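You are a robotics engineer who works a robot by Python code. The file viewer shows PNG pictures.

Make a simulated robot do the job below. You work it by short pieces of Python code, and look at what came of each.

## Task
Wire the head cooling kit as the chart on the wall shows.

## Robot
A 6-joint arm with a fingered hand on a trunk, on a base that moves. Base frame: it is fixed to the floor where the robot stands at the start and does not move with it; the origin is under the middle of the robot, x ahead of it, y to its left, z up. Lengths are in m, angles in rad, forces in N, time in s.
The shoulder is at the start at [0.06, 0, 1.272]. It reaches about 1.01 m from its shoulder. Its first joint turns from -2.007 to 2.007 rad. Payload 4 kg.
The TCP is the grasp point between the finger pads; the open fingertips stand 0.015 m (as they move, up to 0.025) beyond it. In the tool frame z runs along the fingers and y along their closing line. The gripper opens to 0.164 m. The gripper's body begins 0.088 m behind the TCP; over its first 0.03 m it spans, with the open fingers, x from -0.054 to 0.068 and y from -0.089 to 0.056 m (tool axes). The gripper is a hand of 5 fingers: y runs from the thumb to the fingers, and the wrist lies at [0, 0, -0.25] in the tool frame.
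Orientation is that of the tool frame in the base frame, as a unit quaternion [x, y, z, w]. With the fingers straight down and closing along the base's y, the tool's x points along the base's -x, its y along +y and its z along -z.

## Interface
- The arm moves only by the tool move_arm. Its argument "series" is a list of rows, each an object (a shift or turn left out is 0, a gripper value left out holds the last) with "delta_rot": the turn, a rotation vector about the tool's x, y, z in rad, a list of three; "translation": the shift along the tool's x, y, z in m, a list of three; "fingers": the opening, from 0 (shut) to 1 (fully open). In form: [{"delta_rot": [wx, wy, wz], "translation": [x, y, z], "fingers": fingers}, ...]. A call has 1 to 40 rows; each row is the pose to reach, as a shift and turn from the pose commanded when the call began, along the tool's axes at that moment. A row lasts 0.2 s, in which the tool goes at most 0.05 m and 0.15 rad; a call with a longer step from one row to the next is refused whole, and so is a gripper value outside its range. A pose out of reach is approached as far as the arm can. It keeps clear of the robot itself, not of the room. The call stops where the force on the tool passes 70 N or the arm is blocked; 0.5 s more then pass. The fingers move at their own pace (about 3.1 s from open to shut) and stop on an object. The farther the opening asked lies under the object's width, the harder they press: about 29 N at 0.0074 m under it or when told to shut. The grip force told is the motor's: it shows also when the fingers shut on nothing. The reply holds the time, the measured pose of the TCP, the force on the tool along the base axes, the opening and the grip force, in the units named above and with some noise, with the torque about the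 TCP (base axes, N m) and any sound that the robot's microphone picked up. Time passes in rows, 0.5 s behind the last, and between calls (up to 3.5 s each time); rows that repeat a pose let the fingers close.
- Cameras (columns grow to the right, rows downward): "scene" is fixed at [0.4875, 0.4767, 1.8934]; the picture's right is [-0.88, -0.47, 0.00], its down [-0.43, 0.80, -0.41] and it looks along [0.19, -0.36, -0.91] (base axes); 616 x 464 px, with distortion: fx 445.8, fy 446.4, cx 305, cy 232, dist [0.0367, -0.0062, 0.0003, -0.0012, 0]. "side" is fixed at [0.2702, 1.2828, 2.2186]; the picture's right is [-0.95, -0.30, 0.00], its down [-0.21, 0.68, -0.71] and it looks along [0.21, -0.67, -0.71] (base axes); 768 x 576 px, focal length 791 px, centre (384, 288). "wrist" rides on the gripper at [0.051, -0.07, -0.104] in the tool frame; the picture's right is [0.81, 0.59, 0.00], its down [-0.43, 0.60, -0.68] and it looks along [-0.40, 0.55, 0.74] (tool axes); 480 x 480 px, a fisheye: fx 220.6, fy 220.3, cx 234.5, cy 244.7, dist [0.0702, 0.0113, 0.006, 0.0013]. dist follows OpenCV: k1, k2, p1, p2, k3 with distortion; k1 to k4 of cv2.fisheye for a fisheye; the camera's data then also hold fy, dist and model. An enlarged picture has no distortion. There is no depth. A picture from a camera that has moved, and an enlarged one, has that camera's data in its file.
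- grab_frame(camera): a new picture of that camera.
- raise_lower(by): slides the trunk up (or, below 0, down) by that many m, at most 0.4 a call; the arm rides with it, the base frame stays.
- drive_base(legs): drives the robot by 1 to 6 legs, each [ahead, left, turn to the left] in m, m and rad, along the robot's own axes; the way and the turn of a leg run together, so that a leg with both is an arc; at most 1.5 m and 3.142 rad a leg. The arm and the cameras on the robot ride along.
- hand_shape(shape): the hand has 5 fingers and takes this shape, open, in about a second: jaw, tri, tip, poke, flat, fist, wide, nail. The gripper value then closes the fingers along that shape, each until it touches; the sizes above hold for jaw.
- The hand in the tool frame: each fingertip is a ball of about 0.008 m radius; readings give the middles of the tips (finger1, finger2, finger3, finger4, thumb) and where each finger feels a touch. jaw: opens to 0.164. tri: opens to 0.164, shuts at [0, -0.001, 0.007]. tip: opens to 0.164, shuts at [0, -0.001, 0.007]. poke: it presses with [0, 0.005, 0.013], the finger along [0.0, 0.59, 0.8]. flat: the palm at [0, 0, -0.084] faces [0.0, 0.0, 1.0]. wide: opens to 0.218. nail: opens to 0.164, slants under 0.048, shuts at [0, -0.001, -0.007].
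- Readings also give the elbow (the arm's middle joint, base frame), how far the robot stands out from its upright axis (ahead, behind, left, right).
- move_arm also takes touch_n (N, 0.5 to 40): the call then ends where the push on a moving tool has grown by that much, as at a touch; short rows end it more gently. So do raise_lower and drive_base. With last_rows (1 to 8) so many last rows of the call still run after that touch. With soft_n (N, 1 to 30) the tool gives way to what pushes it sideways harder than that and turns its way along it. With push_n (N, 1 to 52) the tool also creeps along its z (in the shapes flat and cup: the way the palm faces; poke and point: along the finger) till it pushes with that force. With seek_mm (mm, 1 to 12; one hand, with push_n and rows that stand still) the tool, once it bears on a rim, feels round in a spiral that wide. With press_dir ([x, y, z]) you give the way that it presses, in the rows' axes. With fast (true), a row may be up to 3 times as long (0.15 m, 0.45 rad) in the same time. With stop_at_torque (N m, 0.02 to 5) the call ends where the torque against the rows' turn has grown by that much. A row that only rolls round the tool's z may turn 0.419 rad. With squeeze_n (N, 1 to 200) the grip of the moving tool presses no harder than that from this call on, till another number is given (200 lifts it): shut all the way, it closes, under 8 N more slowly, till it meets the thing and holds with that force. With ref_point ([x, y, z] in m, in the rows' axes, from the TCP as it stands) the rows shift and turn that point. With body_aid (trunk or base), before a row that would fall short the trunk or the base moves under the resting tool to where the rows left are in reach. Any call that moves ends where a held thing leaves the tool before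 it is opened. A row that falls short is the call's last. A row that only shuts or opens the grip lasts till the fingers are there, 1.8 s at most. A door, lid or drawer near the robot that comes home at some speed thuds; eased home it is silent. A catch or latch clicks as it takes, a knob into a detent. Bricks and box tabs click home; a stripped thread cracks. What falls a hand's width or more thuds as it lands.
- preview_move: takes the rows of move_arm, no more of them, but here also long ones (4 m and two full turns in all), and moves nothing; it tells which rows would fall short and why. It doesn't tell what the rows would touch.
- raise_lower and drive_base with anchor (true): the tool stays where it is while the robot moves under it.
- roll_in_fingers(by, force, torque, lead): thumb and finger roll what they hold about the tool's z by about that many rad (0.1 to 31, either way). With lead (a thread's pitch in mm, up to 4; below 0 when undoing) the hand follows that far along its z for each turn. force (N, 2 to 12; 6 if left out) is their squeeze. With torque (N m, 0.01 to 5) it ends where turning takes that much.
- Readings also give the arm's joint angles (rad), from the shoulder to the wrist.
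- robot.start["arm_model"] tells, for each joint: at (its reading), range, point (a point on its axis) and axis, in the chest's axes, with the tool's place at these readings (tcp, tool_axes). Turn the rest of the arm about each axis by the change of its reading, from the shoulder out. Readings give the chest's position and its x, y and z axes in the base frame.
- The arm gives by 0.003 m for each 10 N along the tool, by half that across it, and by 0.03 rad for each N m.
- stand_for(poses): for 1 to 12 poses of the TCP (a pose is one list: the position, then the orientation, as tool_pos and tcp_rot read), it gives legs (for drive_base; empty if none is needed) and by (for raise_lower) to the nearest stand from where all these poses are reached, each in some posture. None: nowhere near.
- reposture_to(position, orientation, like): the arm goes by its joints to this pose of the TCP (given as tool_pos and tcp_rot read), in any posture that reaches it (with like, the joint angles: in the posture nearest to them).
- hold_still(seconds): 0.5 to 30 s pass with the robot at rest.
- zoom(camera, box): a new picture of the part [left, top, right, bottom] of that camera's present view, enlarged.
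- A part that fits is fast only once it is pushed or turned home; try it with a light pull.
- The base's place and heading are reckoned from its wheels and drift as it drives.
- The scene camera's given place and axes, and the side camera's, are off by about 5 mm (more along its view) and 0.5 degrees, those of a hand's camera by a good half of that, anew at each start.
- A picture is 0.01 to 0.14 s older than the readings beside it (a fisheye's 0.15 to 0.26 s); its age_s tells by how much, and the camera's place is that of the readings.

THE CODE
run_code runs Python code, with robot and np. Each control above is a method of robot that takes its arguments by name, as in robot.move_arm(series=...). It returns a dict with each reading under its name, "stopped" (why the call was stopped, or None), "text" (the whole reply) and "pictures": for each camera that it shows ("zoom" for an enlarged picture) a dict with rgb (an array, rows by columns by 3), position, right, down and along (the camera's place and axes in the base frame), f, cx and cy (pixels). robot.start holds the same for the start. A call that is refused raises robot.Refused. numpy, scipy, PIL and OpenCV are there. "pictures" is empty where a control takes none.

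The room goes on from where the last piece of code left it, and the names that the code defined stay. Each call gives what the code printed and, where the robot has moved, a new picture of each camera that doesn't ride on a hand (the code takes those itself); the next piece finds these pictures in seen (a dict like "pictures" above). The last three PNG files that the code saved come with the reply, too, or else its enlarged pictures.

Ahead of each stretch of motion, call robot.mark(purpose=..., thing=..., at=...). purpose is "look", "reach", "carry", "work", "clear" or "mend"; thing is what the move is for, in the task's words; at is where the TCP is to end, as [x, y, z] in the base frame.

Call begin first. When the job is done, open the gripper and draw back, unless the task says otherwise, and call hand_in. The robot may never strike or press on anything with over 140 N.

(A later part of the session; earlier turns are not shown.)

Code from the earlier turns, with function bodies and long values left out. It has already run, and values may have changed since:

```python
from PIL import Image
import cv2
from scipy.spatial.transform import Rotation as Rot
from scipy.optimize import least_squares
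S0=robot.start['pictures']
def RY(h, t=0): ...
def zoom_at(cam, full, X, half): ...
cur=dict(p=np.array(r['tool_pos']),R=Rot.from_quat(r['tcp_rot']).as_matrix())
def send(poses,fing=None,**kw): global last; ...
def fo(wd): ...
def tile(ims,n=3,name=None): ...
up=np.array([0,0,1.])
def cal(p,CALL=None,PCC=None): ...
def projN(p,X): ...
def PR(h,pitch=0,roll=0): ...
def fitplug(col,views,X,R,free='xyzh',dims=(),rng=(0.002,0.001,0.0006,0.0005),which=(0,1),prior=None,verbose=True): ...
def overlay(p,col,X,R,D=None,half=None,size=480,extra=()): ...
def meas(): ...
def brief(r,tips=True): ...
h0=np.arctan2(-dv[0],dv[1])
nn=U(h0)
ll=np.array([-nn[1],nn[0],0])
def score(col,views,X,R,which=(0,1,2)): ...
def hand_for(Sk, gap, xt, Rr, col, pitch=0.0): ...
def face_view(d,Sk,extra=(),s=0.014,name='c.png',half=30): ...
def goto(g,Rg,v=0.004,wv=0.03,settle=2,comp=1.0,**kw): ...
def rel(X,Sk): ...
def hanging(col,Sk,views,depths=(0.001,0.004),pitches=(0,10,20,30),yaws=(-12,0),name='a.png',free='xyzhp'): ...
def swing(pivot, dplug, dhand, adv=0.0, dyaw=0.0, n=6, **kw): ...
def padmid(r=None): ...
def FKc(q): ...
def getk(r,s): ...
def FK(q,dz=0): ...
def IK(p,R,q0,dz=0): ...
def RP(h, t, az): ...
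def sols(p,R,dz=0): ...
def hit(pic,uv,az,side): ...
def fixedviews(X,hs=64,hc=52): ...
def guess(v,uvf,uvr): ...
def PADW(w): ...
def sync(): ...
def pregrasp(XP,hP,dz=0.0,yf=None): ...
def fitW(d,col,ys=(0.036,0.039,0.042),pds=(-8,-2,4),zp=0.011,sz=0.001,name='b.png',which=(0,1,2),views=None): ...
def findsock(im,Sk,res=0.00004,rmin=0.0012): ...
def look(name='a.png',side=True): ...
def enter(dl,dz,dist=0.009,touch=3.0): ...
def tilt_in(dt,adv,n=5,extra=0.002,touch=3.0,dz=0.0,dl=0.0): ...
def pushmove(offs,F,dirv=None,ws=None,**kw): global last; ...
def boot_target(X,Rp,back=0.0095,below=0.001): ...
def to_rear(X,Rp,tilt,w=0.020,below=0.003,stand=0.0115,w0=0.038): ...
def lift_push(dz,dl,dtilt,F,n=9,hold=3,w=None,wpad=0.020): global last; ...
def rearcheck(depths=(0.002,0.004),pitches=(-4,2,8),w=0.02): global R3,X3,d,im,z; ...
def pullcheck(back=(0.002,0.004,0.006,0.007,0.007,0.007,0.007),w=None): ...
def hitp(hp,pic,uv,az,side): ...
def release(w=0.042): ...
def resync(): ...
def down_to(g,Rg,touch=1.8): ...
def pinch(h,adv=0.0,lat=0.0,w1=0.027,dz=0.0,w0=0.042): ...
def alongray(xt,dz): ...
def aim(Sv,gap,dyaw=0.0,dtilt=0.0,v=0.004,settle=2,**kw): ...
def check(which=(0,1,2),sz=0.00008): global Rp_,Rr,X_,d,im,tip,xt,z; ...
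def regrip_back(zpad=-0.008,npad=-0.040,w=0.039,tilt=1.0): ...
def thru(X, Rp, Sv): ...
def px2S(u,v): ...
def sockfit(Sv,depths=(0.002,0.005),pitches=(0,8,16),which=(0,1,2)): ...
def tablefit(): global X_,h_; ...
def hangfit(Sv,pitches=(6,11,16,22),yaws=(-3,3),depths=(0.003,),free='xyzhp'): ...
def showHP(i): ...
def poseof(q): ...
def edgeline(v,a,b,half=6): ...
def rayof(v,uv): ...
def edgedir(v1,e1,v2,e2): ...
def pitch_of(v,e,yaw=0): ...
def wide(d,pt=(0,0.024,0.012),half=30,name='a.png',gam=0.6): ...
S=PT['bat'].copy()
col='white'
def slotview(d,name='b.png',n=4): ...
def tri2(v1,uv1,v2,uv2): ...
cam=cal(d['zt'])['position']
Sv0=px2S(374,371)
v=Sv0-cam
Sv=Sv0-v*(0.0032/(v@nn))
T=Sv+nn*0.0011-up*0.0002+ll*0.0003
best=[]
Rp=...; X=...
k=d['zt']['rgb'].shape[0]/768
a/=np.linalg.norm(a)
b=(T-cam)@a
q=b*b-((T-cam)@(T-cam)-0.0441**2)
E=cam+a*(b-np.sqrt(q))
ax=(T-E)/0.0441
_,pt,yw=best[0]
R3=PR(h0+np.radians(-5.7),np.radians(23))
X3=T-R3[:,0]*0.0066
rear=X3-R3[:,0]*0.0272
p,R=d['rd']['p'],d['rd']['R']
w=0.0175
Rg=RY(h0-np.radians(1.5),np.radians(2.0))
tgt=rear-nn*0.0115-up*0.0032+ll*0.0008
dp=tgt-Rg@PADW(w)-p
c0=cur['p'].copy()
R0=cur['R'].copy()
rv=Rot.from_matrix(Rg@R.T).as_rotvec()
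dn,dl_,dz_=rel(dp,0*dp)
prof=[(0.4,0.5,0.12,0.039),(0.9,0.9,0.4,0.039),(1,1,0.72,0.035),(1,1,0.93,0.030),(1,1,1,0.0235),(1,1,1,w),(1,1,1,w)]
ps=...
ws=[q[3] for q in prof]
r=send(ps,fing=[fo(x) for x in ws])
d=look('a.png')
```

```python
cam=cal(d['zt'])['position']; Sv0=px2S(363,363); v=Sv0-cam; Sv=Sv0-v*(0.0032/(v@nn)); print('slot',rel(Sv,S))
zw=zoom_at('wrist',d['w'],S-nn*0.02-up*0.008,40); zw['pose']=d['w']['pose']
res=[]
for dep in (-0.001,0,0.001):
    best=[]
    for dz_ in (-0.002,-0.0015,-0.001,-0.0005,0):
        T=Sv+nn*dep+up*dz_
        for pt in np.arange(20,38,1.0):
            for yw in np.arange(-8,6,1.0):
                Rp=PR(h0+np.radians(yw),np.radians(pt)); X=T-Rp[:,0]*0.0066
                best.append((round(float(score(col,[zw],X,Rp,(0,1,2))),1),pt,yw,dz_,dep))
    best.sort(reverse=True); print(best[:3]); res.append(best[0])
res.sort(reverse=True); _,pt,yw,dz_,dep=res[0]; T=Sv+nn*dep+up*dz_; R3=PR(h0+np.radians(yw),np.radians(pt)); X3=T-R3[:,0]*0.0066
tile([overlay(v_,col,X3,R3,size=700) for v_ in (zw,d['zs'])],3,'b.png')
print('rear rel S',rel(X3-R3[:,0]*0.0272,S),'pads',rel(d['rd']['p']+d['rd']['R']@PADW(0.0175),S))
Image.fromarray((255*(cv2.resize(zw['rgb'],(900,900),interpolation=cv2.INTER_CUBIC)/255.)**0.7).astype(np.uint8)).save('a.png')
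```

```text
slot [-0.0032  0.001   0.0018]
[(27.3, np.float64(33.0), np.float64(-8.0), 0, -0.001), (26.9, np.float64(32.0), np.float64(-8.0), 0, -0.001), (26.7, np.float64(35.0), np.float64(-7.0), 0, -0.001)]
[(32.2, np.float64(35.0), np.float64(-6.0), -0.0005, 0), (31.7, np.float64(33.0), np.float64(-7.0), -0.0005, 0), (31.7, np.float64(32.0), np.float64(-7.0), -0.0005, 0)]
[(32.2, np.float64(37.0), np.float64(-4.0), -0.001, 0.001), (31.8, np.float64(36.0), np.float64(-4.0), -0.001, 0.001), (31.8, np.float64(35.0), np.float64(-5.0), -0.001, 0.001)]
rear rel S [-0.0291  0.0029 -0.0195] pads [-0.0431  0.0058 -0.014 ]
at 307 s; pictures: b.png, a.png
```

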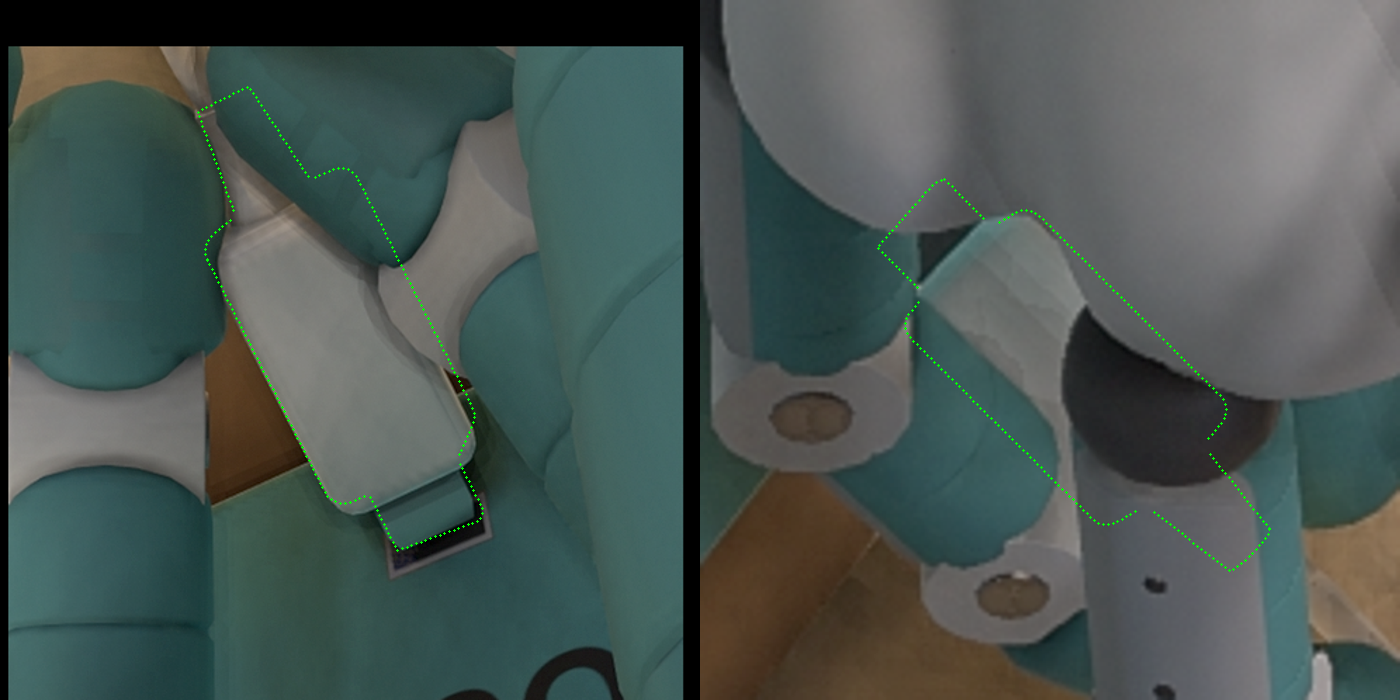

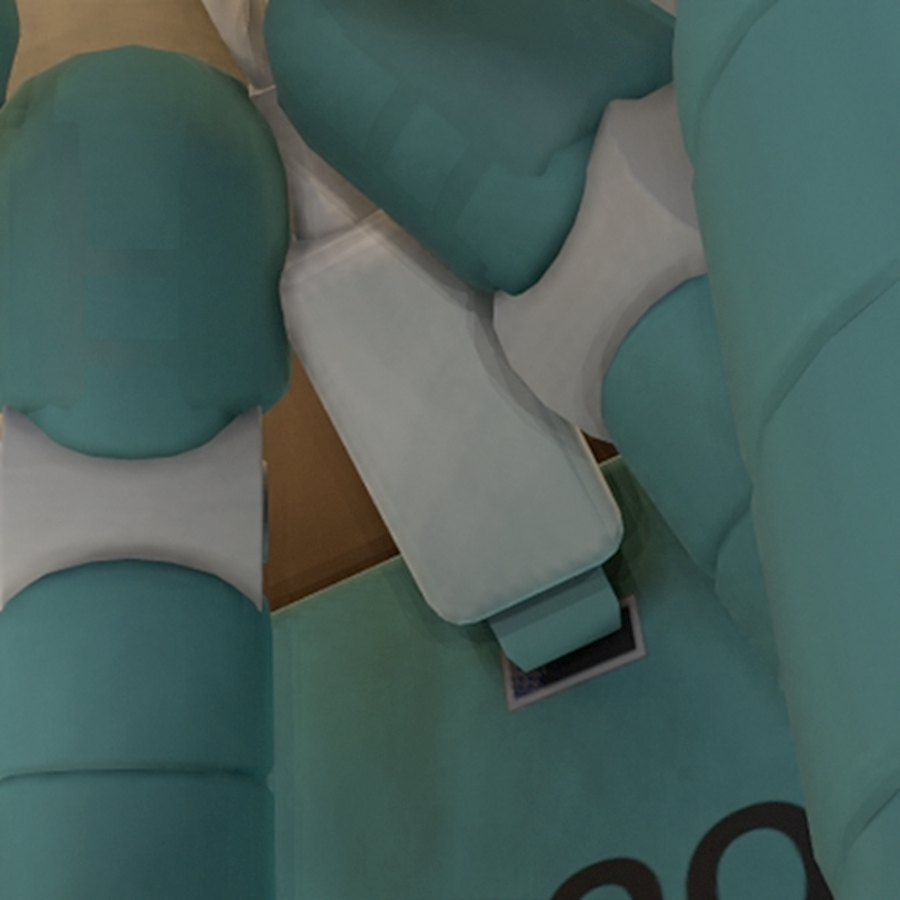

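```python
res=[]
for dep in (-0.001,-0.0005,0,0.0005,0.001,0.0015):
    best=[]
    for dz_ in (-0.002,-0.0015,-0.001,-0.0005,0):
      for dl_ in (-0.0005,0,0.0005):
        T=Sv+nn*dep+up*dz_+ll*dl_
        for pt in np.arange(30,52,1.5):
            for yw in np.arange(-6,7,1.5):
                Rp=PR(h0+np.radians(yw),np.radians(pt)); X=T-Rp[:,0]*0.0066
                best.append((round(float(score(col,[zw],X,Rp,(0,1,2))),1),float(pt),float(yw),dz_,dep,dl_))
    best.sort(reverse=True); print(best[:2]); res.append(best[0])
res.sort(reverse=True); _,pt,yw,dz_,dep,dl_=res[0]; T=Sv+nn*dep+up*dz_+ll*dl_; R3=PR(h0+np.radians(yw),np.radians(pt)); X3=T-R3[:,0]*0.0066
tile([overlay(v_,col,X3,R3,size=700) for v_ in (zw,d['zs'])],3,'b.png')
print('rear rel S',rel(X3-R3[:,0]*0.0272,S),'tail end',rel(X3-R3[:,0]*0.0375,S))
# box bottom edge (on the face plane) and shelf foot (on the table) from the wrist zoom
k=d['zt']['rgb'].shape[0]/768
a=rayof(d['zt'],(330*k,603*k)); P=cam+a*(((Sv-cam)@nn)/(a@nn)); print('box bottom',rel(P,S))
a=rayof(d['zt'],(50*k,558*k)); P=cam+a*((0.849-cam[2])/a[2]); print('shelf foot',rel(P,S))
zs=zoom_at('side',S0['side'],S-nn*0.025-up*0.015,30); Image.fromarray((255*(zs['rgb']/255.)**0.65).astype(np.uint8)).save('a.png')
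```

```text
[(30.5, 34.5, -6.0, 0, -0.001, 0.0005), (29.5, 33.0, -6.0, 0, -0.001, 0.0005)]
[(33.0, 37.5, -4.5, 0, -0.0005, 0.0005), (32.9, 40.5, -3.0, 0, -0.0005, 0.0005)]
[(33.3, 49.5, 3.0, 0, 0, 0.0005), (33.3, 48.0, 1.5, 0, 0, 0.0005)]
[(34.1, 43.5, -1.5, -0.0005, 0.0005, 0), (33.6, 40.5, -3.0, -0.0005, 0.0005, 0)]
[(34.2, 49.5, 3.0, -0.0005, 0.001, 0), (34.0, 51.0, 4.5, -0.0005, 0.001, 0)]
[(33.2, 46.5, 0.0, -0.001, 0.0015, -0.0005), (33.1, 51.0, 3.0, -0.001, 0.0015, -0.0005)]
rear rel S [-0.0241 -0.0001 -0.0244] tail end [-0.0308 -0.0005 -0.0322]
box bottom [-0.0032 -0.0171 -0.012 ]
shelf foot [ 0.0026 -0.0682 -0.0465]
at 307 s; pictures: b.png, a.png
```

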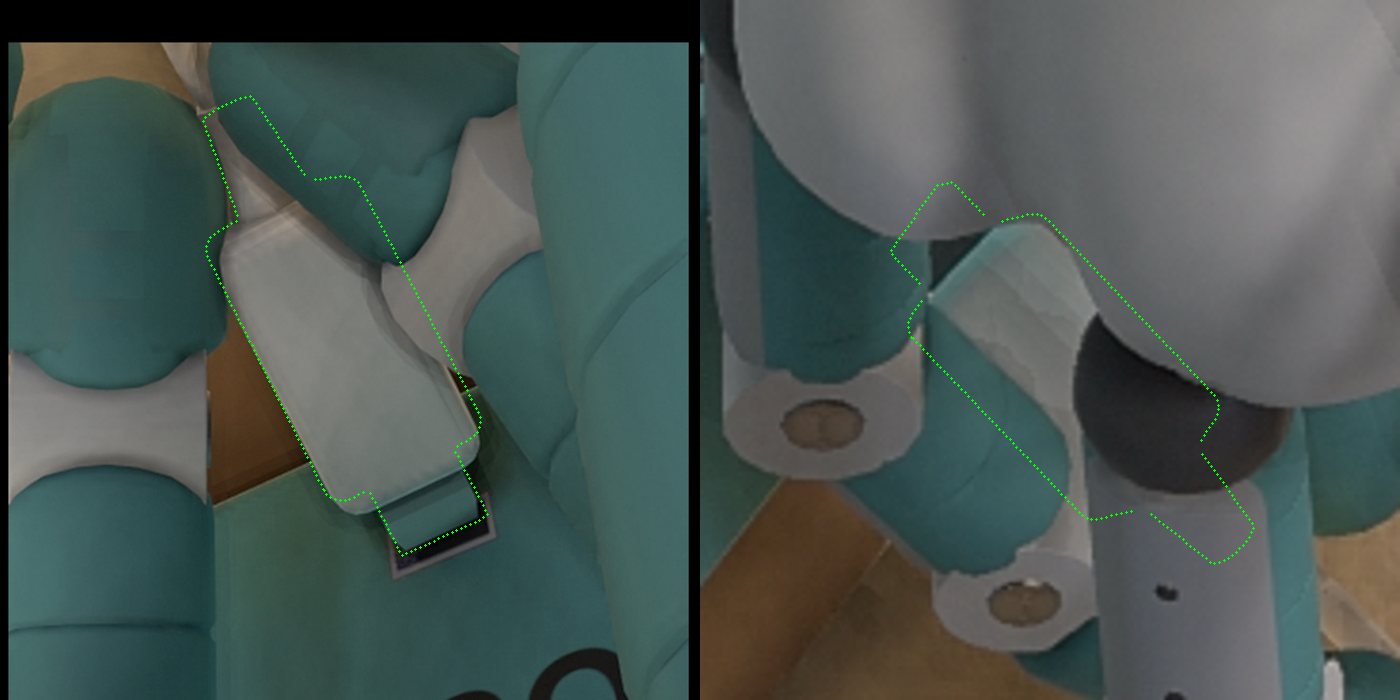

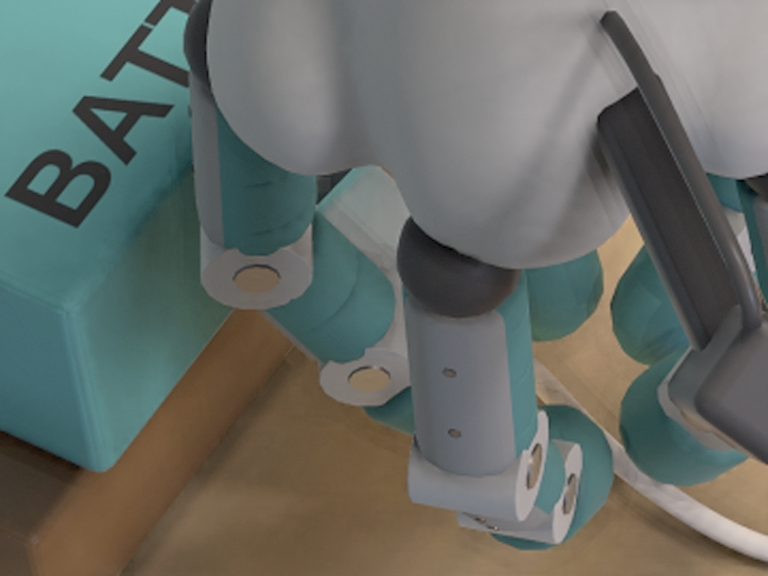

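```python
zs2=zoom_at('side',S0['side'],X3-R3[:,0]*0.004+up*0.004,12)
zw2=zoom_at('wrist',d['w'],S-nn*0.018-up*0.010,32); zw2['pose']=d['w']['pose']
print(zs2['rgb'].shape,zw2['rgb'].shape)
Image.fromarray((255*(zs2['rgb']/255.)**0.65).astype(np.uint8)).save('a.png')
Image.fromarray(np.clip(255*(cv2.resize(zw2['rgb'],(1200,1200),interpolation=cv2.INTER_CUBIC)/150.)**0.9,0,255).astype(np.uint8)).save('b.png')
```

```text
(576, 768, 3) (480, 480, 3)
at 307 s; pictures: a.png, b.png
```

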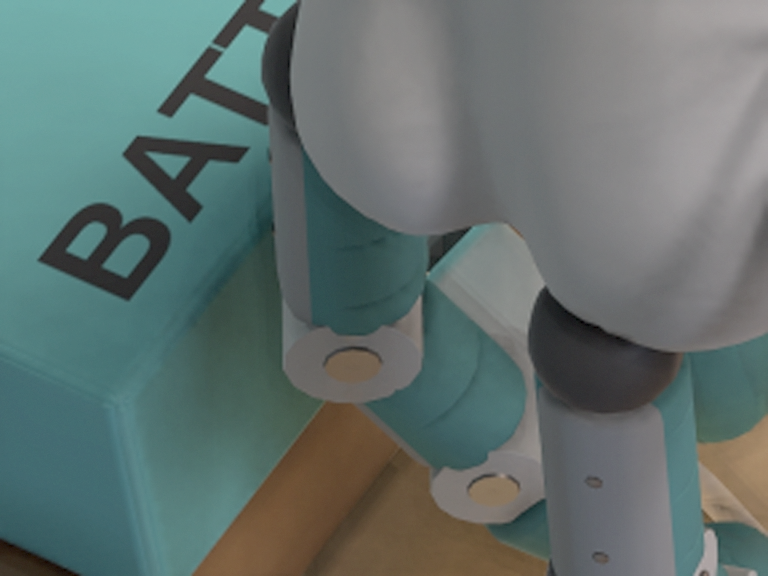

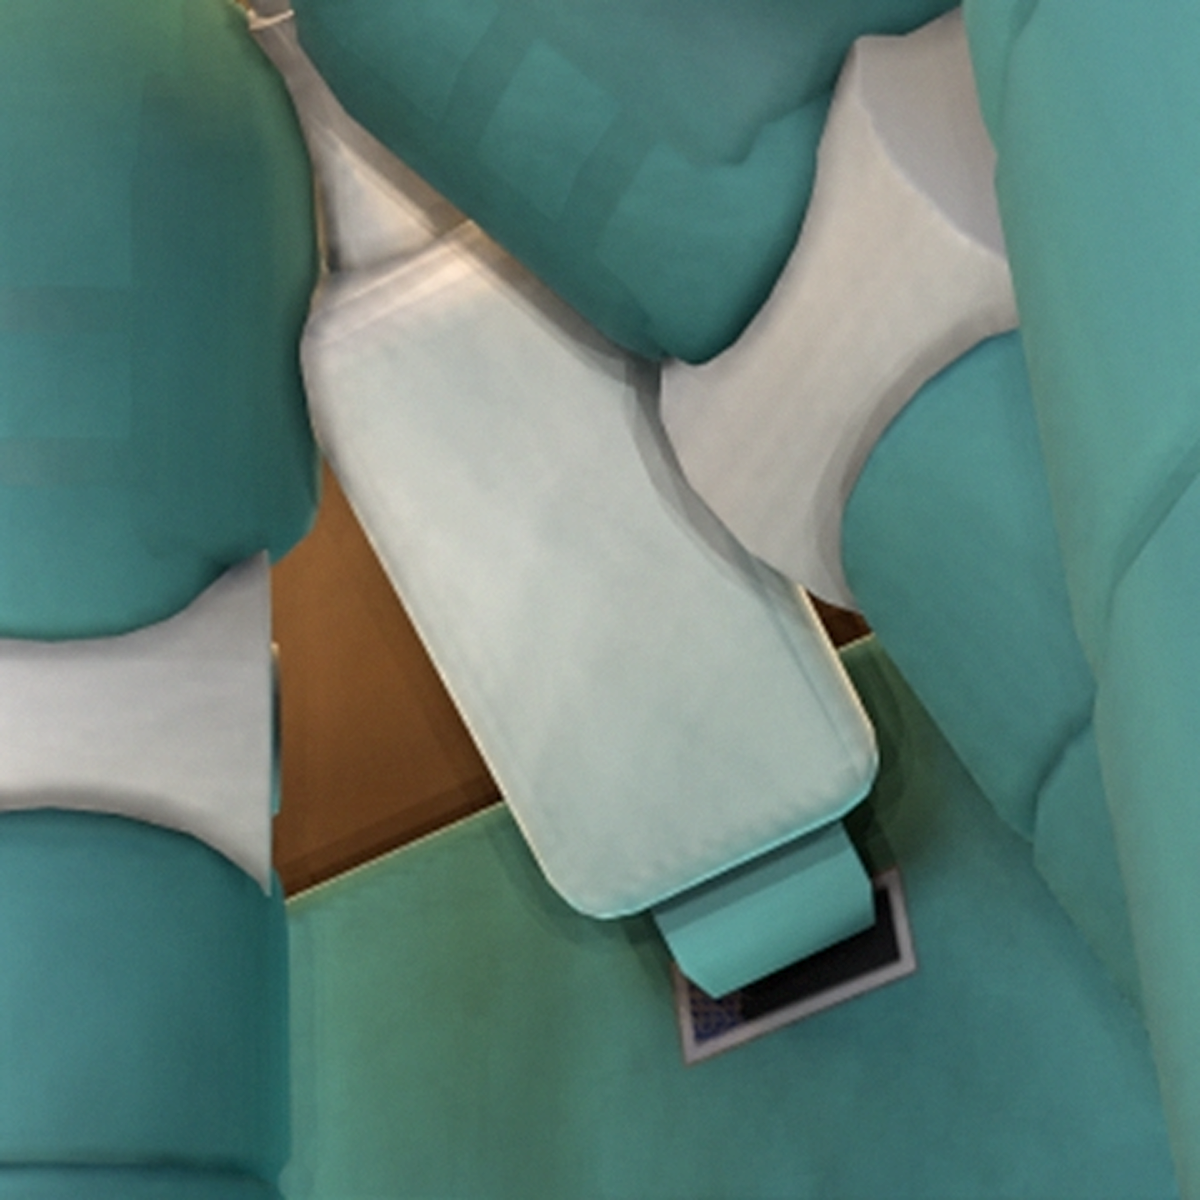

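```python
zw3=zoom_at('wrist',d['w'],S-nn*0.02-up*0.012,38); zw3['pose']=d['w']['pose']
out=[]
for pt in (28,34,40,46):
    for yw,rl in ((-8,-15),(-4,-15),(0,-15),(-8,15),(-4,15),(0,15)):
        Rp=PR(h0+np.radians(yw),np.radians(pt),np.radians(rl)); X=Sv-up*0.0005-Rp[:,0]*0.0066
        pr=lambda X,R:np.array([((X+R[:,0]*0.0066-Sv)@nn)/0.0003*3])
        X,Rp,_=fitplug(col,[zw3],X,Rp,free='xyzhpr',rng=(0.002,0.0012,0.0008,0.0005),which=(0,1,2),prior=pr,verbose=False)
        out.append((score(col,[zw3],X,Rp),X,Rp))
out.sort(key=lambda b:-b[0])
for sc,X,Rp in out[:6]:
    e=Rot.from_matrix(Rp).as_euler('ZYX'); print(round(sc,1),'ypr',np.round(np.degrees([e[0]-h0,-e[1],e[2]]),1),'tip',rel(X+Rp[:,0]*0.0066,Sv),'rear',rel(X-Rp[:,0]*0.0272,S))
_,X3,R3=out[0]
tile([overlay(v_,col,X3,R3,size=700) for v_ in (zw3,d['zs'])],3,'b.png')
```

```text
35.4 ypr [-12.5  13.2 -11.8] tip [-0.     -0.0004 -0.0009] rear [-0.0353  0.0077 -0.0068]
30.9 ypr [ -9.1  24.5 -11.4] tip [-0.      0.      0.0008] rear [-0.0336  0.0059 -0.0114]
30.8 ypr [ -9.2  24.2 -11.1] tip [-0.      0.      0.0008] rear [-0.0336  0.006  -0.0112]
30.8 ypr [  2.7  47.3 -16.3] tip [0.     0.0003 0.0012] rear [-0.0261  0.0003 -0.0219]
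29.9 ypr [-11.7  16.5 -12. ] tip [ 0.     -0.0001  0.0005] rear [-0.0349  0.0075 -0.0072]
29.9 ypr [  6.7  52.6 -13. ] tip [-0.      0.0006  0.0011] rear [-0.0236 -0.0008 -0.0239]
at 307 s; pictures: b.png
```

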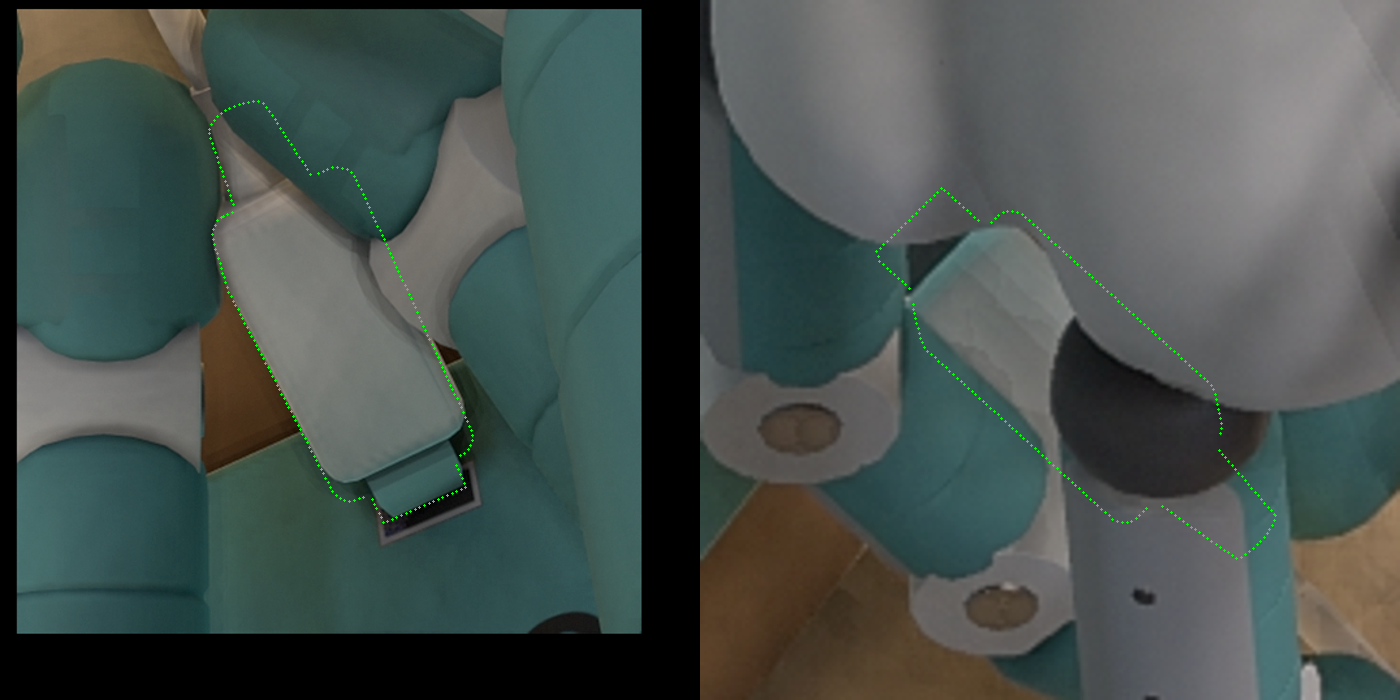

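```python
def rbox(rb):
    u=np.array([[np.cos(a)*np.cos(b),np.sin(a)*np.cos(b),np.sin(b)] for a in np.radians(np.arange(0,360,10)) for b in np.radians(np.arange(-90,91,10))])
    c=np.array([[x,y,z] for x in (-rb,-0.0272+rb) for y in (-0.00675+rb,0.00675-rb) for z in (-0.0057+rb,0.0057-rb)])
    return (c[:,None]+rb*u[None]).reshape(-1,3)
def pinpts(tz=0.0009):
    return np.array([[x,sy*y,sz*z] for x,y,z in ((0,0.00415,0.00125),(0.0053,0.00415,0.00125),(0.0066,0.0034,tz)) for sy in (-1,1) for sz in (-1,1)])
def unit(v): v=np.array(v,float); return v/np.linalg.norm(v)
def lineobs(a,b,inside,part):
    a=np.array(a,float); b=np.array(b,float); t=unit(b-a); n_=np.array([-t[1],t[0]]); n_*=np.sign((a-np.array(inside))@n_); return (a,b,n_,part)
def manfit(v,k,obs,pts,Tprior,starts,rb=0.002,sn=0.0005,fixroll=None):
    q=cal(v); B={'body':rbox(rb),'pin':pinpts()}; out=[]
    def pose(x): 
        Rp=PR(h0+x[3],x[4],x[5] if fixroll is None else fixroll); T=Tprior+nn*x[0]+ll*x[1]+up*x[2]; return T-Rp[:,0]*0.0066,Rp
    def res(x):
        X,Rp=pose(x); U_={p:projN(q,X+B[p]@Rp.T)/k for p in B}; o=[]
        for a,b,n_,part in obs:
            t=unit(b-a)
            if np.linalg.norm(b-a)<3: o.append((U_[part]@n_).max()-a@n_); continue
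            for c,sg in ((a,1),(b,-1)):
                m=unit(n_-sg*0.12*t); uu=U_[part]; i0=np.argmax(uu@unit(n_-0.12*t)); i1=np.argmax(uu@unit(n_+0.12*t))
                P0,P1=uu[i0],uu[i1]; s=((c-P0)@t)/max(1e-6,(P1-P0)@t); o.append((P0+s*(P1-P0)-c)@n_)
        for G,uv,wt in pts: o+=list(wt*(projN(q,(X+Rp@np.array(G))[None])[0]/k-np.array(uv)))
        o.append(x[0]/sn*2); return np.array(o)
    for st in starts:
        s=least_squares(res,np.r_[0,0,0,np.radians(st)],x_scale=[1e-3]*3+[0.03]*3,diff_step=None); out.append((s.cost,s.x,s.fun))
    out.sort(key=lambda b:b[0])
    for c,x,f in out[:3]:
        X,Rp=pose(x); print('cost',round(c,1),'tip',np.round(x[:3]*1000,1),'ypr',np.round(np.degrees(x[3:]),1),'rear',rel(X-Rp[:,0]*0.0272,S))
    print(np.round(out[0][2],1)); return pose(out[0][1])
ins=(560,560)
obs=[lineobs((335,475),(540,872),ins,'body'),lineobs((650,910),(840,821),ins,'body'),lineobs((810,592),(866,716),ins,'body'),lineobs((345,272),(462,224),ins,'body'),lineobs((722,995),(870,924),ins,'pin')]
pts=[((0.0053,-0.00415,0.00125),(675,960),0.5),((0.0053,0.00415,0.00125),(870,878),0.5),((-0.0375,0,0.0026),(271,24),0.5)]
for rb in (0.0015,0.002):
    X3,R3=manfit(zw2,0.4,obs,pts,Sv,[(-4,30,-12),(0,42,-12),(-8,24,-10)],rb=rb)
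```

```text
cost 643.6 tip [ 3.5 -1.3 -2.9] ypr [-5.5 28.5 -8.7] rear [-0.0292  0.0026 -0.0172]
cost 643.6 tip [ 3.5 -1.3 -2.9] ypr [-5.5 28.5 -8.6] rear [-0.0292  0.0026 -0.0172]
cost 868.8 tip [ 2.7 -0.6 -2.4] ypr [ -5.8  26.4 -12.3] rear [-0.0306  0.0035 -0.0156]
[ 6.3 -5.4 -6.8 -1.2 -6.1  2.   6.6 14.1 -0.5  6.4  8.9  9.6  3.1 11.2 13.4 12.7 14.1]
cost 621.7 tip [ 2.7 -0.9 -2.4] ypr [-6.2 26.4 -8.6] rear [-0.0306  0.0034 -0.0156]
cost 621.7 tip [ 2.7 -0.9 -2.4] ypr [-6.2 26.4 -8.6] rear [-0.0306  0.0034 -0.0156]
cost 803.8 tip [ 1.8 -0.2 -1.8] ypr [ -6.6  24.4 -12.1] rear [-0.032   0.0043 -0.014 ]
[ 6.2 -6.1 -6.9 -0.8 -6.4  1.5  6.5 13.4 -1.4  6.   8.7  9.6  3.6 11.1 13.8 14.2 10.9]
at 307 s; pictures: none, as the robot has not moved
```

```python
p,R=d['rd']['p'],d['rd']['R']; er=np.array([np.sin(np.radians(36)),np.cos(np.radians(36)),0]); et=np.array([np.cos(np.radians(36)),-np.sin(np.radians(36)),0])
o=np.array(cal(zs2)['position'])
off=nn*-0.0015
for nm,uv in (('PIP',(352,364)),('DIP',(494,490))):
    a=rayof(zs2,uv); ot=R.T@(o+off-p); at=R.T@a
    for hw in (0.008,0.010):
        P=ot+at*((hw-ot@et)/(at@et)); print(nm,hw,'r',round(P@er,4),'z',round(P[2],4))
# refit with the pin cut by the face: body edges and the tail only, tip tied to the slot
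def manfit2(v,k,obs,pts,Tprior,starts,rb=0.002):
    q=cal(v); B=rbox(rb); out=[]
    def pose(x): 
        Rp=PR(h0+x[3],x[4],x[5]); T=Tprior+nn*x[0]+ll*x[1]+up*x[2]; return T-Rp[:,0]*0.0066,Rp
    def res(x):
        X,Rp=pose(x); uu=projN(q,X+B@Rp.T)/k; o=[]
        for a,b,n_,part in obs:
            t=unit(b-a); P0,P1=uu[np.argmax(uu@unit(n_-0.12*t))],uu[np.argmax(uu@unit(n_+0.12*t))]
            for c in (a,b):
                s=((c-P0)@t)/max(1e-6,(P1-P0)@t); o.append((P0+s*(P1-P0)-c)@n_)
        for G,uv,wt in pts: o+=list(wt*(projN(q,(X+Rp@np.array(G))[None])[0]/k-np.array(uv)))
        o+=[x[0]/0.0008*2,x[1]/0.0008*2,x[2]/0.0008*2]; return np.array(o)
    for st in starts:
        s=least_squares(res,np.r_[0,0,0,np.radians(st)],x_scale=[1e-3]*3+[0.03]*3); out.append((s.cost,s.x,s.fun))
    out.sort(key=lambda b:b[0])
    for c,x,f in out[:3]:
        X,Rp=pose(x); print('cost',round(c,1),'tip',np.round(x[:3]*1000,1),'ypr',np.round(np.degrees(x[3:]),1),'rear',rel(X-Rp[:,0]*0.0272,S))
    print(np.round(out[0][2],1)); return pose(out[0][1])
X3,R3=manfit2(zw2,0.4,obs[:4],pts[2:],Sv+nn*0.0015,[(-4,30,-12),(0,42,-12),(3,50,-14)])
tile([overlay(v_,col,X3,R3,size=700) for v_ in (zw3,d['zs'])],3,'b.png')
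```

```text
PIP 0.008 r 0.0484 z -0.0345
PIP 0.01 r 0.0482 z -0.0373
DIP 0.008 r 0.0329 z -0.0049
DIP 0.01 r 0.0327 z -0.0077
cost 97.0 tip [-0.7  0.5  1. ] ypr [-2.1 37.8 -9.4] rear [-0.0291  0.0024 -0.0179]
cost 97.0 tip [-0.7  0.5  1. ] ypr [-2.1 37.8 -9.4] rear [-0.0291  0.0024 -0.0179]
cost 97.0 tip [-0.7  0.5  1. ] ypr [-2.1 37.8 -9.4] rear [-0.0291  0.0024 -0.0179]
[ 4.5 -0.9 -2.   0.2 -4.2  4.2 -4.5  5.4  8.5  1.4 -1.8  1.2  2.4]
at 307 s; pictures: b.png
```

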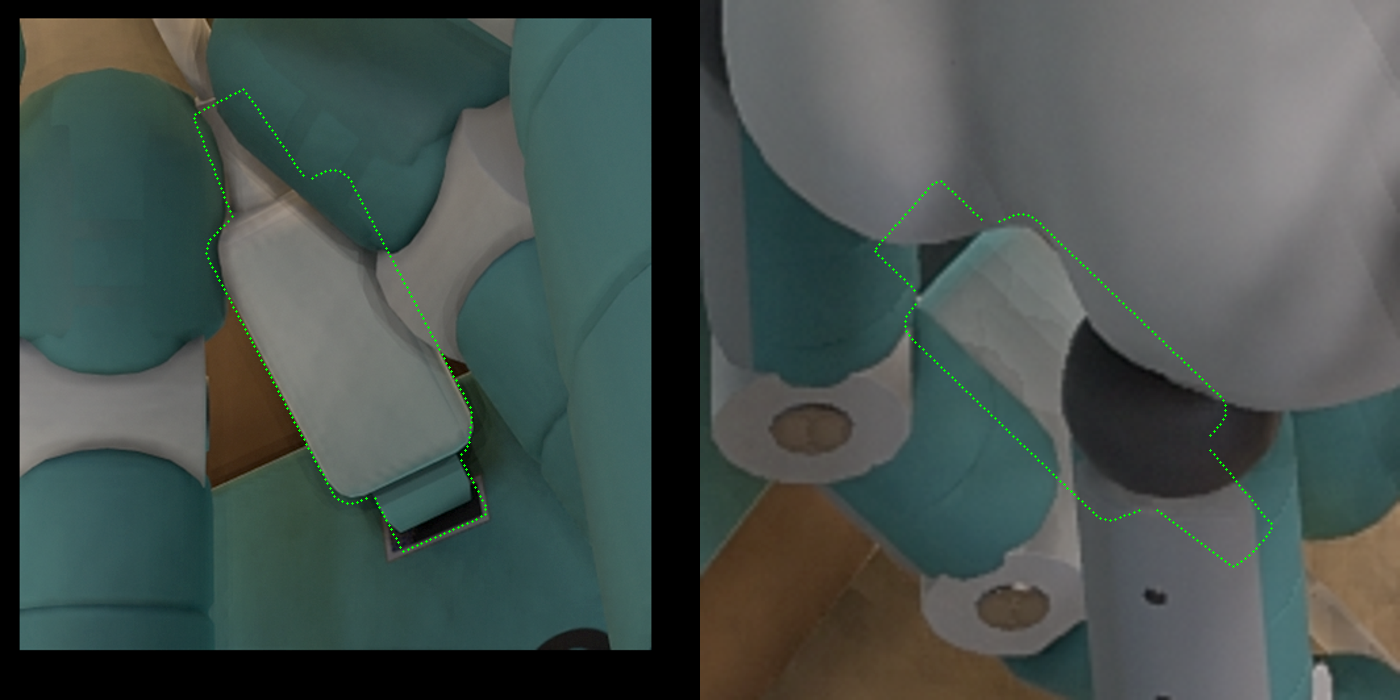

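```python
p,R=d['rd']['p'],d['rd']['R']; pad0=p+R@PADW(0.0175)
pad1=S+nn*-0.0366+ll*0.0028+up*-0.0255
Rg=RY(h0-np.radians(1.5),np.radians(9.0)); rv=Rot.from_matrix(Rg@R.T).as_rotvec()
robot.mark(purpose='mend',thing='white plug at BATTERY OUT (pads beside its strain relief)',at=[float(v) for v in pad1-Rg@PADW(0.026)])
c0=cur['p'].copy(); R0=cur['R'].copy(); ps=[]; ws=[]
e=rel(pad1,pad0)
for sn_,sl,sz_,sr,w in ((-0.1,0.5,0.0,0.1,0.022),(0.0,1,0.2,0.35,0.026),(0.25,1,0.55,0.65,0.026),(0.65,1,0.85,0.9,0.026),(1,1,1,1,0.026),(1,1,1,1,0.026)):
    Q=Rot.from_rotvec(rv*sr).as_matrix(); pad=pad0+nn*e[0]*sn_+ll*e[1]*sl+up*e[2]*sz_
    ps.append((c0+(pad-Q@R@PADW(w)-p),Q@R0)); ws.append(w)
r=send(ps,fing=[fo(x) for x in ws]); brief(r); print('pads',rel(padmid(),S))
d=look('a.png'); z,im=face_view(d,S)
zw2=zoom_at('wrist',d['w'],S-nn*0.02-up*0.012,36); zw2['pose']=d['w']['pose']
Image.fromarray(np.clip(255*(cv2.resize(zw2['rgb'],(1200,1200),interpolation=cv2.INTER_CUBIC)/150.)**0.9,0,255).astype(np.uint8)).save('b.png')
```

```text
t 308.5 stop None p [0.7618, 0.4089, 0.8756] h -11.74 tilt 8.8 roll 0.09 F [0.1, 0.1, -0.3] T [-0.01, 0.03, 0.01] w 0.0261 ff 0.0
  tips [[0.0199, -0.0055, 0.0074], [0.012, 0.0169, 0.0059], [-0.0118, 0.0176, 0.0055], [-0.0196, -0.0073, 0.0069], [0.0001, -0.0205, 0.0065]]
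pads [-0.0352  0.0012 -0.0229]
at 309 s; pictures: scene, side, a.png, c.png, b.png
```

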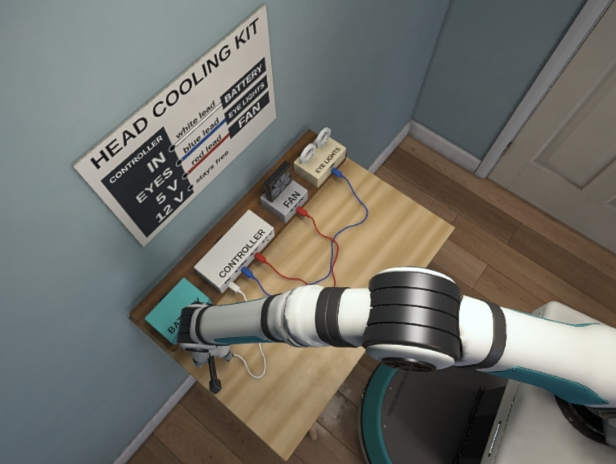

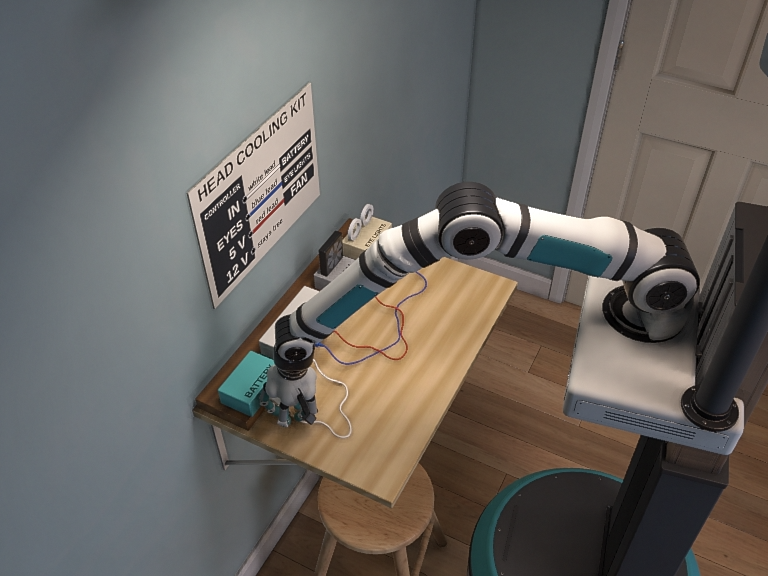

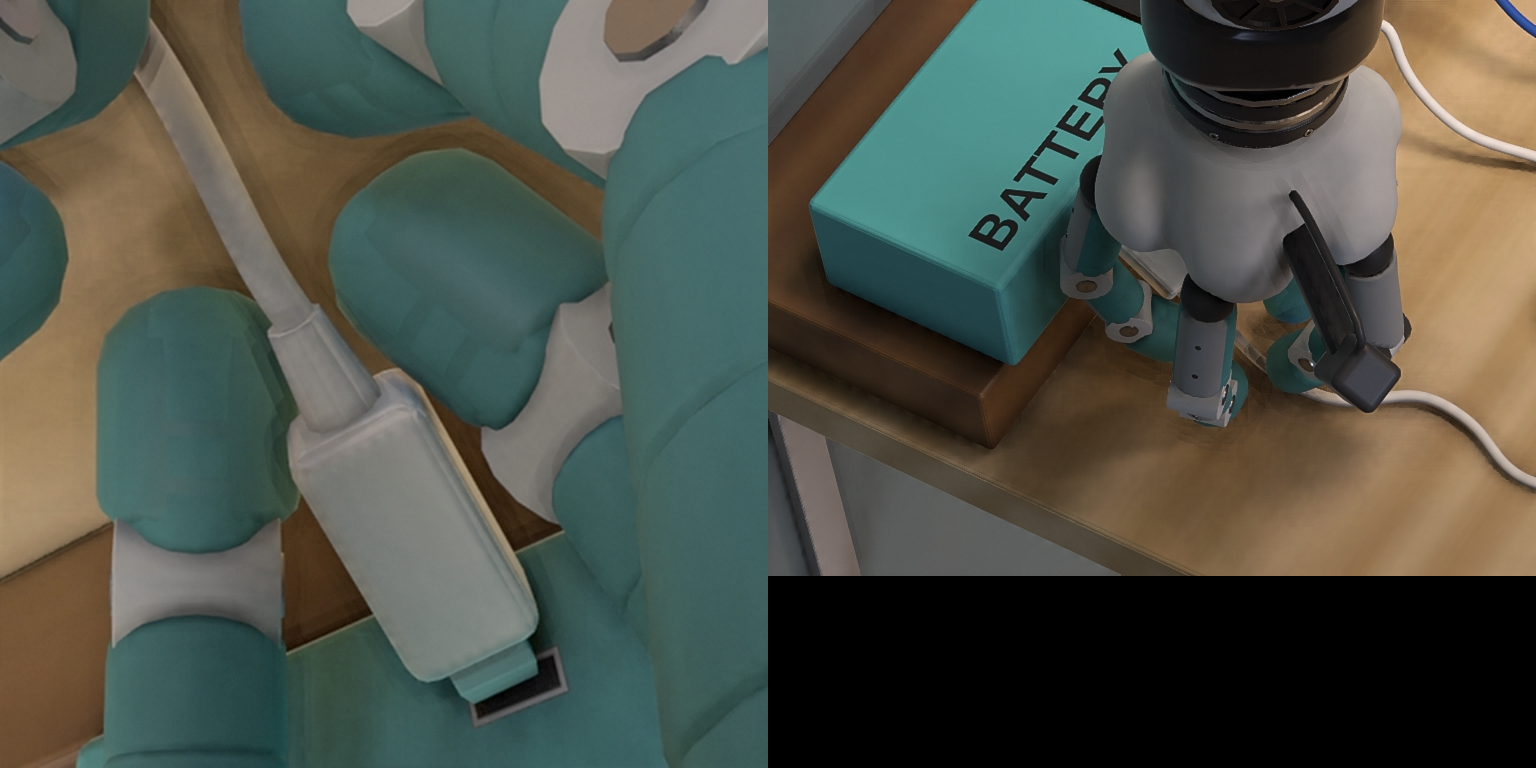

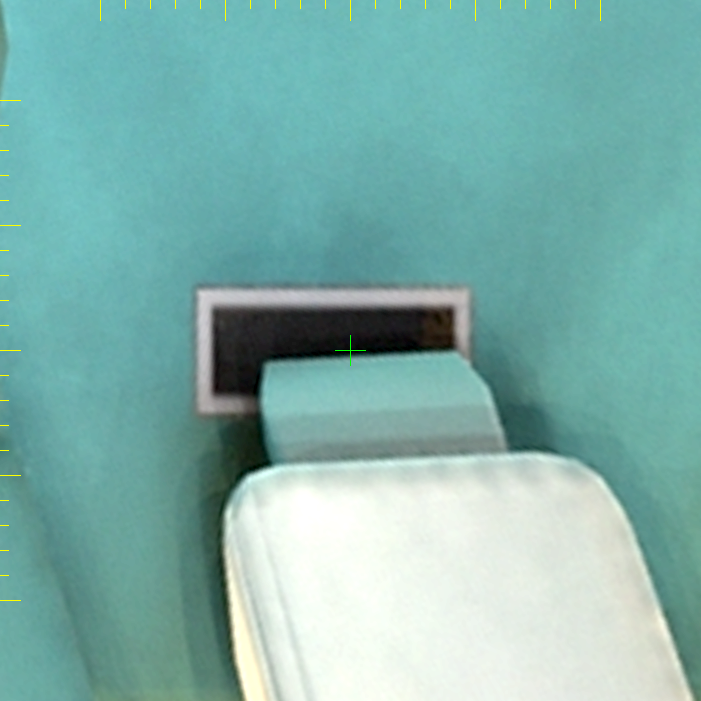

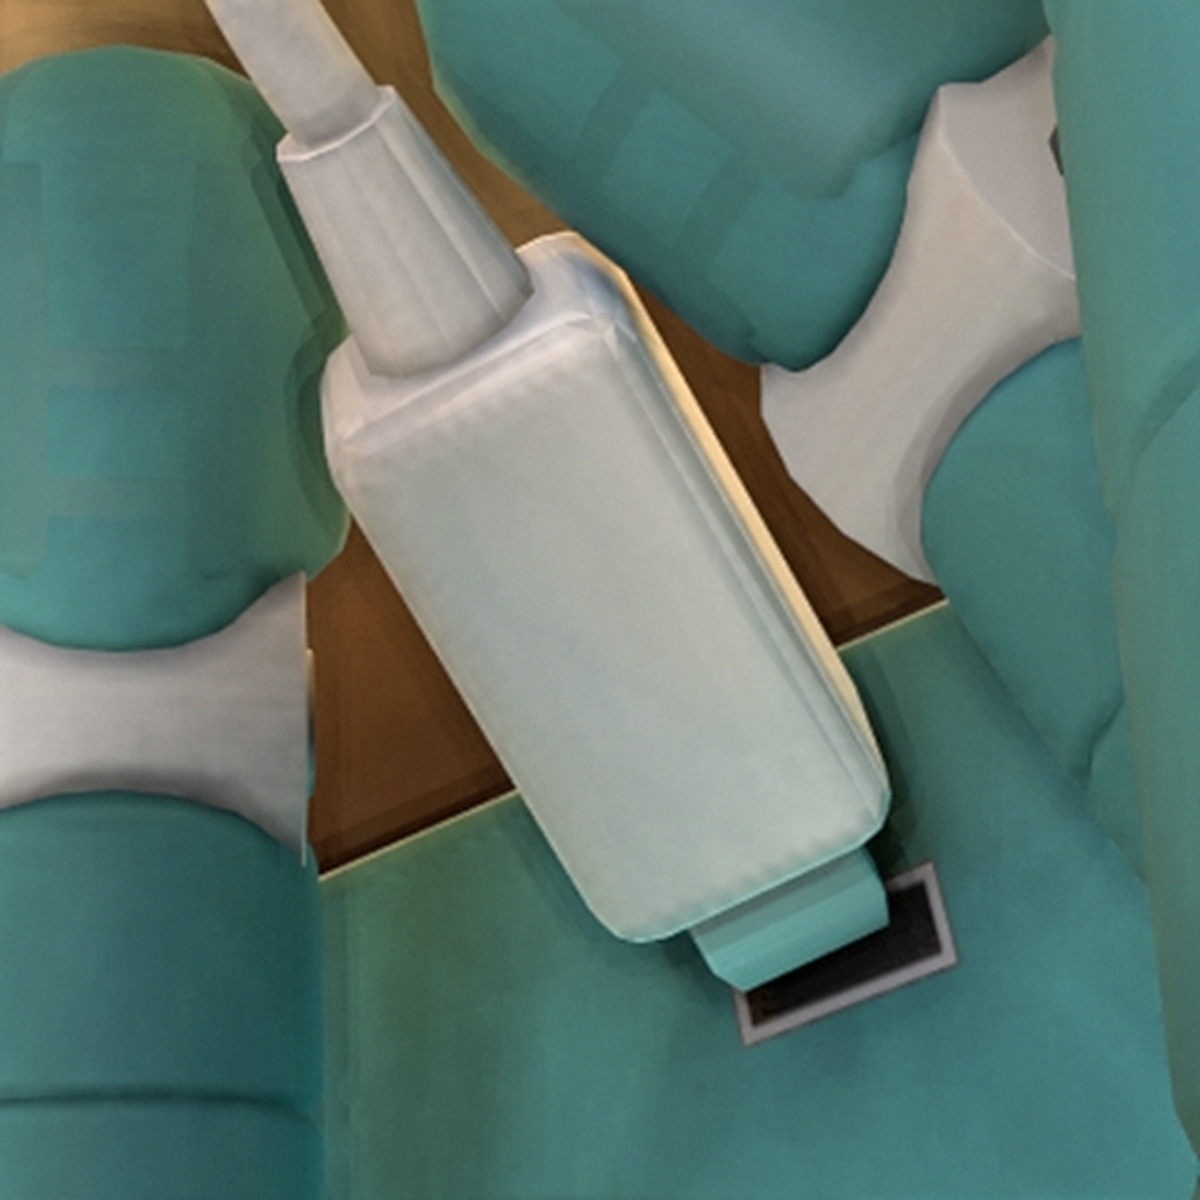

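```python
cam=cal(zw2)['position']; Sv0=px2S(333,352); v=Sv0-cam; Sv=Sv0-v*(0.0032/(v@nn)); print('slot',rel(Sv,S))
ins=(600,580)
obs=[lineobs((352,520),(592,900),ins,'body'),lineobs((690,931),(862,846),ins,'body'),lineobs((640,297),(852,680),ins,'body'),lineobs((520,247),(560,234),ins,'body'),lineobs((748,991),(884,927),ins,'pin')]
pts=[((0.0053,-0.00415,0.00125),(715,972),0.5),((-0.0375,0,0.0),(332,117),0.7),((-0.0272,0,0.0038),(465,355),0.5)]
for sn in (0.0003,0.003):
    X3,R3=manfit(zw2,0.4,obs,pts,Sv,[(-4,30,-5),(0,36,-5),(-8,20,0)],rb=0.0017,sn=sn)
    print('tail end',rel(X3-R3[:,0]*0.0375,S))
X3,R3=manfit(zw2,0.4,obs,pts,Sv,[(-4,30,-5)],rb=0.0017,sn=0.0003)
tile([overlay(v_,col,X3,R3,size=700) for v_ in (zw2,d['zs'])],3,'b.png')
print('pads',rel(d['rd']['p']+d['rd']['R']@PADW(0.026),S),'cam-readings',rel(d['rd']['p'],d['rd0']['p']))
slotview(d,'c.png')
```

```text
slot [-0.0032  0.002   0.0016]
cost 116.1 tip [-0.8 -0.5 -0.2] ypr [-6.2 28.4 -9.2] rear [-0.0335  0.0047 -0.0147]
cost 116.1 tip [-0.8 -0.5 -0.2] ypr [-6.2 28.4 -9.2] rear [-0.0335  0.0047 -0.0147]
cost 116.1 tip [-0.8 -0.5 -0.2] ypr [-6.2 28.4 -9.2] rear [-0.0335  0.0047 -0.0147]
[-5.6  1.9 -7.4 -1.6 -2.6  1.   0.8  0.5  0.4  2.7  3.6  4.   2.   4.7 -2.6  6.1 -5. ]
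tail end [-0.0425  0.0057 -0.0196]
cost 87.6 tip [-1.7 -0.2  0.3] ypr [-6.7 27.3 -9.8] rear [-0.0348  0.0054 -0.0136]
cost 87.6 tip [-1.7 -0.2  0.3] ypr [-6.7 27.3 -9.8] rear [-0.0348  0.0054 -0.0136]
cost 87.6 tip [-1.7 -0.2  0.3] ypr [-6.7 27.3 -9.8] rear [-0.0348  0.0054 -0.0136]
[-4.4  2.7 -4.6  0.3 -1.8  0.9  3.4  3.1  0.3  1.9  3.2  4.3  1.8  3.9 -1.4  6.9 -1.2]
tail end [-0.0438  0.0064 -0.0184]
cost 116.1 tip [-0.8 -0.5 -0.2] ypr [-6.2 28.4 -9.2] rear [-0.0335  0.0047 -0.0147]
[-5.6  1.9 -7.4 -1.6 -2.6  1.   0.8  0.5  0.4  2.7  3.6  4.   2.   4.7 -2.6  6.1 -5. ]
pads [-0.0358  0.0034 -0.0246] cam-readings [-0.0005  0.0023 -0.0004]
at 309 s; pictures: b.png, c.png
```

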